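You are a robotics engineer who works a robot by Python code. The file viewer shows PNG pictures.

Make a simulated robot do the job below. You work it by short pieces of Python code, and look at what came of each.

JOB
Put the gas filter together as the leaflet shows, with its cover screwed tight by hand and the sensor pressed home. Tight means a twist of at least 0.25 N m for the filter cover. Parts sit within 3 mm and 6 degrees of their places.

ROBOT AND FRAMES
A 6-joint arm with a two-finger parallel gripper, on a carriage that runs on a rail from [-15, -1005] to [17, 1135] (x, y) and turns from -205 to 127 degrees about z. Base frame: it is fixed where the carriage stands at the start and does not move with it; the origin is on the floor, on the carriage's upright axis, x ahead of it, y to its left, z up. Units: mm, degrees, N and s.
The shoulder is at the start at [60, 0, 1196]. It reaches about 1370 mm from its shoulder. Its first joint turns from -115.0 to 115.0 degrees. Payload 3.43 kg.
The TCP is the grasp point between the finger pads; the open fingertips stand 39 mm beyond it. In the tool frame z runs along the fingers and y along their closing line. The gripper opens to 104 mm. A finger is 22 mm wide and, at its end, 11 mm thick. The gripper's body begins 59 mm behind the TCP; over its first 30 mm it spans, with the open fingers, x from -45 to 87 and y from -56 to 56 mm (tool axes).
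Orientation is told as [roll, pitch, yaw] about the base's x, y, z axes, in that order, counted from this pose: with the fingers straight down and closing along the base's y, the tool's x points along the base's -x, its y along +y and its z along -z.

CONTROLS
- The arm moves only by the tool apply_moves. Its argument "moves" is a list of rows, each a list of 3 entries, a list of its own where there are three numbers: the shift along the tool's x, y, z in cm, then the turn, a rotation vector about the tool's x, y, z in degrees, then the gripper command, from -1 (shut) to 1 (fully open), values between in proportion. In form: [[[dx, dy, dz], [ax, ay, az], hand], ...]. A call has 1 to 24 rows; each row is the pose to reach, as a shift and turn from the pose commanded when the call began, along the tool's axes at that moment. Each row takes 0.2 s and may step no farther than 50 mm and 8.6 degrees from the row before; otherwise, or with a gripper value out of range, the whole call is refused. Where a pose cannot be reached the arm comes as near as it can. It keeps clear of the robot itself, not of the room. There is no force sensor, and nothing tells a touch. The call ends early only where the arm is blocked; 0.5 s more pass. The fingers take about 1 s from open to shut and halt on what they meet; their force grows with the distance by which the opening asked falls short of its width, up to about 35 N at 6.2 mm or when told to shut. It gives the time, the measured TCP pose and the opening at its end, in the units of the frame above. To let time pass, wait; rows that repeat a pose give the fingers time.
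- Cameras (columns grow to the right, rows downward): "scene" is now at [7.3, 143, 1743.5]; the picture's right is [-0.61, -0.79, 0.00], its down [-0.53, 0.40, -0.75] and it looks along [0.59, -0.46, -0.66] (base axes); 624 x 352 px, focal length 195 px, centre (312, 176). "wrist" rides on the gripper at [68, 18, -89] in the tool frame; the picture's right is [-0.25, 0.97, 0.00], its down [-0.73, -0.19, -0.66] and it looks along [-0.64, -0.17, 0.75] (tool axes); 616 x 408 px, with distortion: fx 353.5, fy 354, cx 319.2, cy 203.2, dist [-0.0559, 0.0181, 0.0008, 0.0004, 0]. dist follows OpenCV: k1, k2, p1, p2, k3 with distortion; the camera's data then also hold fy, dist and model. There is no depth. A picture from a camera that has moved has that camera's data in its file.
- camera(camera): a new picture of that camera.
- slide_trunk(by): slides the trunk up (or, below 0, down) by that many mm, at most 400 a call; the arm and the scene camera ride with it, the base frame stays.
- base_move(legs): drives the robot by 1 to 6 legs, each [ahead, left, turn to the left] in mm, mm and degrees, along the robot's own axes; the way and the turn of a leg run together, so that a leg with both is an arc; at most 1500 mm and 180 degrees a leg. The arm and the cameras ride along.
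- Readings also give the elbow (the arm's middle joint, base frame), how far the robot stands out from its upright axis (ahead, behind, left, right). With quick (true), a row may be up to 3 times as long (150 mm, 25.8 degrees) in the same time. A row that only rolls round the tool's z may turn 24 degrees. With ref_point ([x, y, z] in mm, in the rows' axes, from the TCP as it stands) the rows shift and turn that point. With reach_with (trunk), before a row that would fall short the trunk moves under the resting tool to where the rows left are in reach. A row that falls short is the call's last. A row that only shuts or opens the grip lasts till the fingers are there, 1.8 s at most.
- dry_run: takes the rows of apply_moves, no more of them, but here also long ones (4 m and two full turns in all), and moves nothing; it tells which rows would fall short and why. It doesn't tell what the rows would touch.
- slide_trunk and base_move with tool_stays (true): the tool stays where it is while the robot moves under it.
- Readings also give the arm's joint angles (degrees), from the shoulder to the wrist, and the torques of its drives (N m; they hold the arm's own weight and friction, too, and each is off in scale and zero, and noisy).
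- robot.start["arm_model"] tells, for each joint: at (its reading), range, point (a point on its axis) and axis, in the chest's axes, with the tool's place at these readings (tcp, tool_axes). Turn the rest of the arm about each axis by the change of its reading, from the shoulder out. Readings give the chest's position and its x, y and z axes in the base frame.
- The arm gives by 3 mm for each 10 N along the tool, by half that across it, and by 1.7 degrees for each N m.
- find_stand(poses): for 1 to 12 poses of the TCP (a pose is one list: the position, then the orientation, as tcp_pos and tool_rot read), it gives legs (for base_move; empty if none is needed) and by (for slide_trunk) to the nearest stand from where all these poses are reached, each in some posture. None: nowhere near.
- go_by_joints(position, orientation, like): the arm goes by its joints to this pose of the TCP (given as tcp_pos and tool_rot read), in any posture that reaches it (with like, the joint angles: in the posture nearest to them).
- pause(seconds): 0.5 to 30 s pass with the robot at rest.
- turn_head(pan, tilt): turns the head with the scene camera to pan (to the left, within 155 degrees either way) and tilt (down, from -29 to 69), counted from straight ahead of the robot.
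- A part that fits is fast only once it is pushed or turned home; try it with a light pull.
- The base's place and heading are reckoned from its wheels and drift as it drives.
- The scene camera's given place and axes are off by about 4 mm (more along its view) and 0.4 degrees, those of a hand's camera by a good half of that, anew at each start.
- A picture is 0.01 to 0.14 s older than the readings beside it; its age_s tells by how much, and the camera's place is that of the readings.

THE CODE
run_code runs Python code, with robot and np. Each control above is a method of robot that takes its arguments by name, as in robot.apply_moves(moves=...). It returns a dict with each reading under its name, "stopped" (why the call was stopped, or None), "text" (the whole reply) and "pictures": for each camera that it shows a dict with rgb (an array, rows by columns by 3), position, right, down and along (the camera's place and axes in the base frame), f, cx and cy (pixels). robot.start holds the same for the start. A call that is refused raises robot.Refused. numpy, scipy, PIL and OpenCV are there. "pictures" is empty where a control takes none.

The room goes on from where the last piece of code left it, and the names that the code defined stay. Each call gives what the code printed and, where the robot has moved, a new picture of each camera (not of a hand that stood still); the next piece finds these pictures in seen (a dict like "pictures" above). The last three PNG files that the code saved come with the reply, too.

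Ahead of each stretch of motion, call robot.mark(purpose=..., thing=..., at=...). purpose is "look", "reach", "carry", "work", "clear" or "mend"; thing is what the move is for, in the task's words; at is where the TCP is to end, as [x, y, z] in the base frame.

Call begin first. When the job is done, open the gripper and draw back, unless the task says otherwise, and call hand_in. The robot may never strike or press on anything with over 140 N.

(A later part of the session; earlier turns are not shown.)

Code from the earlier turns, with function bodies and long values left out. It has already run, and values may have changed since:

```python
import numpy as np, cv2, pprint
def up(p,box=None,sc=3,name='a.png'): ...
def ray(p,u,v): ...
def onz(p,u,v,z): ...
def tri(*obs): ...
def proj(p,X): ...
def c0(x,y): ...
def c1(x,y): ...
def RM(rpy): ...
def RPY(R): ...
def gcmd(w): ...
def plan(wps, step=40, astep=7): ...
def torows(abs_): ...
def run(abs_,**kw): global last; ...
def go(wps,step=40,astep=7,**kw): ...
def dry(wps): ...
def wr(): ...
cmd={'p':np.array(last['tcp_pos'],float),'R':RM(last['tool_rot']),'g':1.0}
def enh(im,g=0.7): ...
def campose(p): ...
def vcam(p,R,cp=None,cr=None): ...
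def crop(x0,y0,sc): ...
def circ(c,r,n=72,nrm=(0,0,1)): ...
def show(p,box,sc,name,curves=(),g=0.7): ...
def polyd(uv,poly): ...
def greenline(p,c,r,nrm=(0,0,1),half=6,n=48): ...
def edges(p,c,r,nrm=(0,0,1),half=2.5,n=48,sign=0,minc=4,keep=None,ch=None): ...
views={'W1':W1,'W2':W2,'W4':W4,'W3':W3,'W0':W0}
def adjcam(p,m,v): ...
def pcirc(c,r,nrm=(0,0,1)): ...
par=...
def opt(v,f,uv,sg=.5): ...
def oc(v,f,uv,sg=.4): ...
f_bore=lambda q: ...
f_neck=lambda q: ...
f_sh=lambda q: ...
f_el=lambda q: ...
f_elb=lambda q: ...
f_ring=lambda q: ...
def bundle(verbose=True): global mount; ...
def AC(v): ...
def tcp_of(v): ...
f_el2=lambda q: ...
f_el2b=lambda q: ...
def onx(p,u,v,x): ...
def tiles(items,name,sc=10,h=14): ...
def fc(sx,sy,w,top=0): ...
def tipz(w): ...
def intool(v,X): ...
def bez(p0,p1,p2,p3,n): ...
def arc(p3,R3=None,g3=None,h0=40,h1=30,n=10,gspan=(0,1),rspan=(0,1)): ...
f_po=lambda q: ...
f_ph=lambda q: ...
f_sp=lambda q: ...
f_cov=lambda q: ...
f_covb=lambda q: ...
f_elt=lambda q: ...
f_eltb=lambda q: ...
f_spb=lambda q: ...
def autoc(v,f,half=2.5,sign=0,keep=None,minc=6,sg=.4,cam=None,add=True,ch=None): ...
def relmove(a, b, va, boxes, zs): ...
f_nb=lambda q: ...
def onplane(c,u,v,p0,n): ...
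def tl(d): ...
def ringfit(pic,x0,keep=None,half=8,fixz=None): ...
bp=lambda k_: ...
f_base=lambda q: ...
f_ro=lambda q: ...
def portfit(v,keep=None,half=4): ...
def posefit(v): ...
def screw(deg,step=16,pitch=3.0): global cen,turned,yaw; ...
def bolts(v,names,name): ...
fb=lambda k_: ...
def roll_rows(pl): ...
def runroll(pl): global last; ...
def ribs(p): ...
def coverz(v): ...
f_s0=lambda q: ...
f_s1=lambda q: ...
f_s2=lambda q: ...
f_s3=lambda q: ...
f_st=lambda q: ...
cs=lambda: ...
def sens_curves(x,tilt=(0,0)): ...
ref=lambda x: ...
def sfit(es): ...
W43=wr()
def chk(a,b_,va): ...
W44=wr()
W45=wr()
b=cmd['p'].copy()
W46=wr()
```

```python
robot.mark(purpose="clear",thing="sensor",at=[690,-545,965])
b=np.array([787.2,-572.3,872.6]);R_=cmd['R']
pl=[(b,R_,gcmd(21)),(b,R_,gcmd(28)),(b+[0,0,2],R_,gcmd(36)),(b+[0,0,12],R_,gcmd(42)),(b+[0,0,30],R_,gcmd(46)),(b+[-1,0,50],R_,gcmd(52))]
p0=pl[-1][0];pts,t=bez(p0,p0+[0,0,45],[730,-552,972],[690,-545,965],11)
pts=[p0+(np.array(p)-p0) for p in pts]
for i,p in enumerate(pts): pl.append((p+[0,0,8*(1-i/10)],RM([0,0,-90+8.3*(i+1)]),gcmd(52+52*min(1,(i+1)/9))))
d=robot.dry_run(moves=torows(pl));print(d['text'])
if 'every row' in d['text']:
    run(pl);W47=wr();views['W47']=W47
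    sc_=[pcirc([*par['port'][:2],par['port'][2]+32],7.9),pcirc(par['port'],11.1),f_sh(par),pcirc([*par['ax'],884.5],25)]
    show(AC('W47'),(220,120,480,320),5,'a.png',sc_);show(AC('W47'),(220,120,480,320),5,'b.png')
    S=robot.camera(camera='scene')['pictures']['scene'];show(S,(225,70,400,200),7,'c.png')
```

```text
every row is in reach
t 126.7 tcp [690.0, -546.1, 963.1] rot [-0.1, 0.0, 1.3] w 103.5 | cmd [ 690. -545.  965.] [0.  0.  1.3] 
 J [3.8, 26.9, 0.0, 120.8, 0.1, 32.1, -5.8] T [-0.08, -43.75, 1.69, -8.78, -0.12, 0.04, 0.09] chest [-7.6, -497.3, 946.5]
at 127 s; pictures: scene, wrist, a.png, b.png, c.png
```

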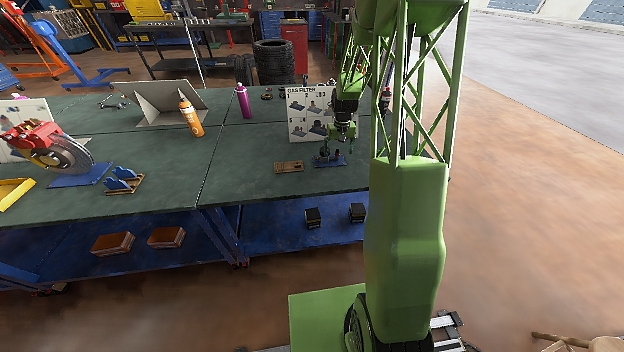

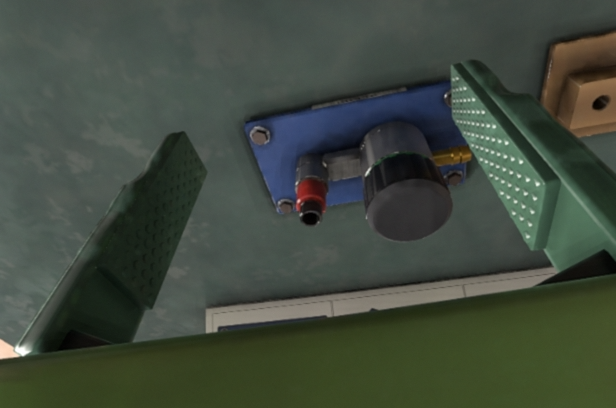

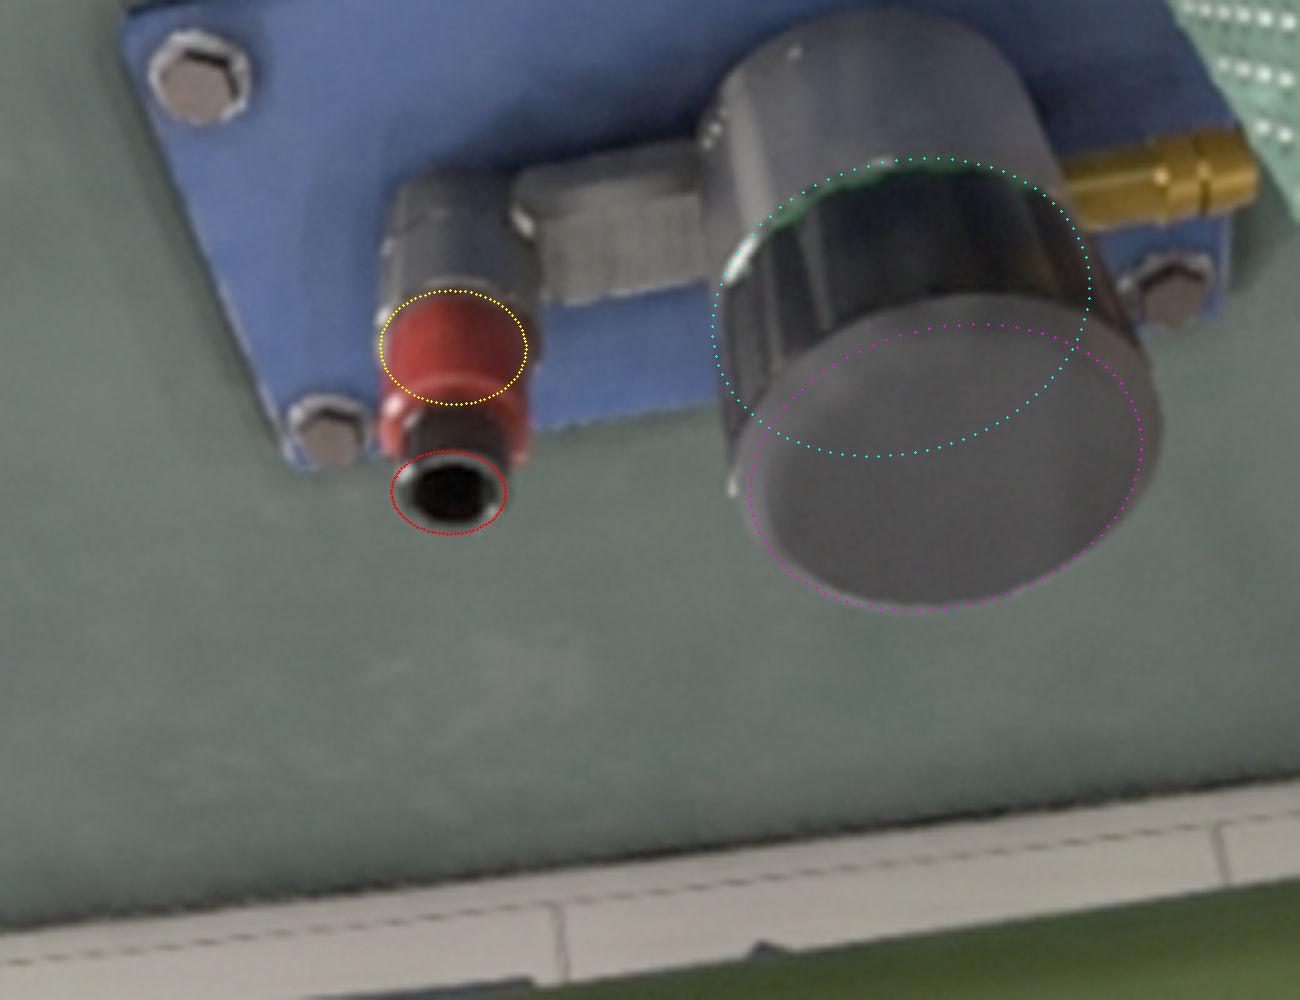

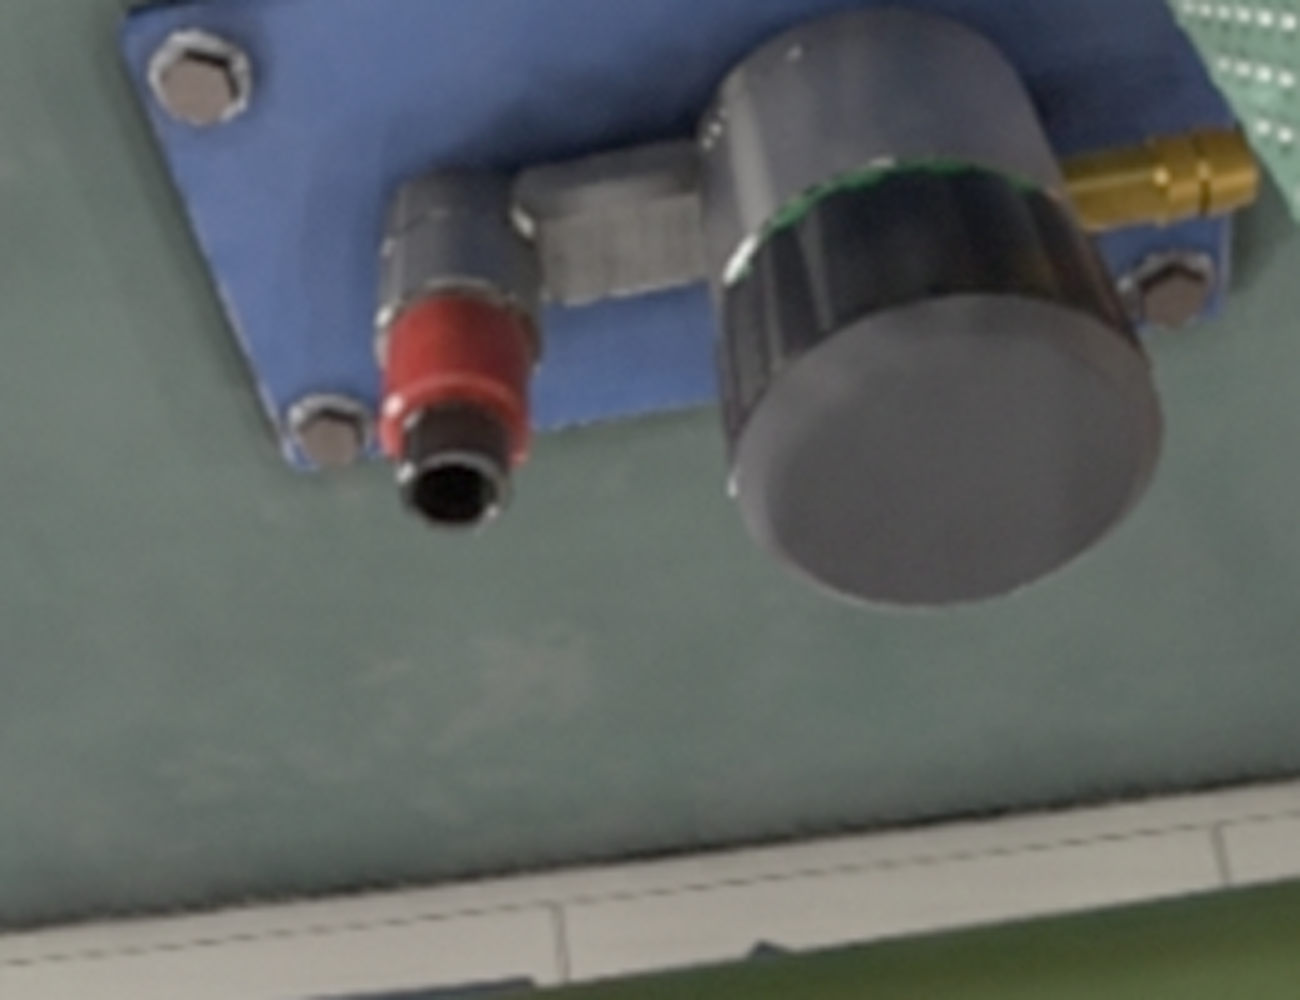

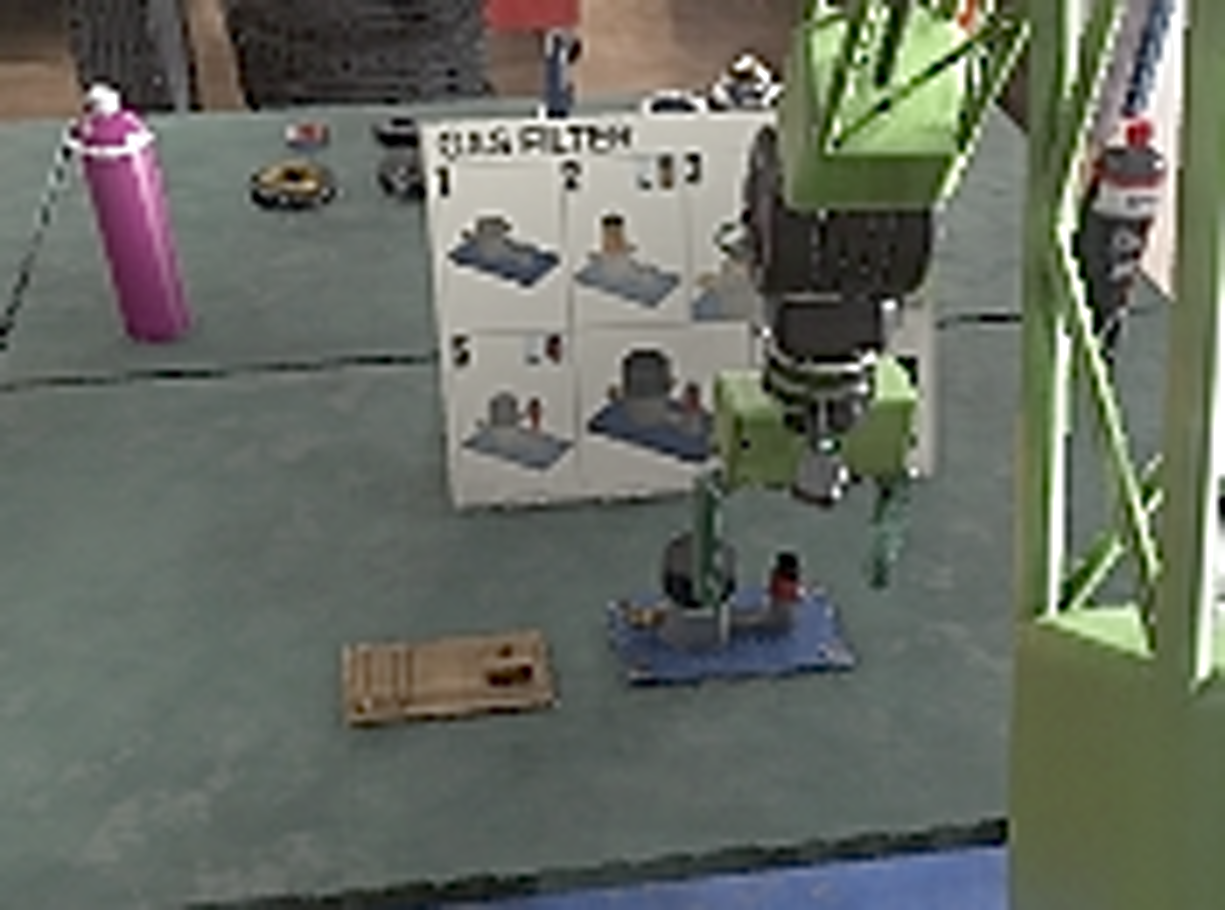

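Request:
hand_in()

```text
Handed in.
```

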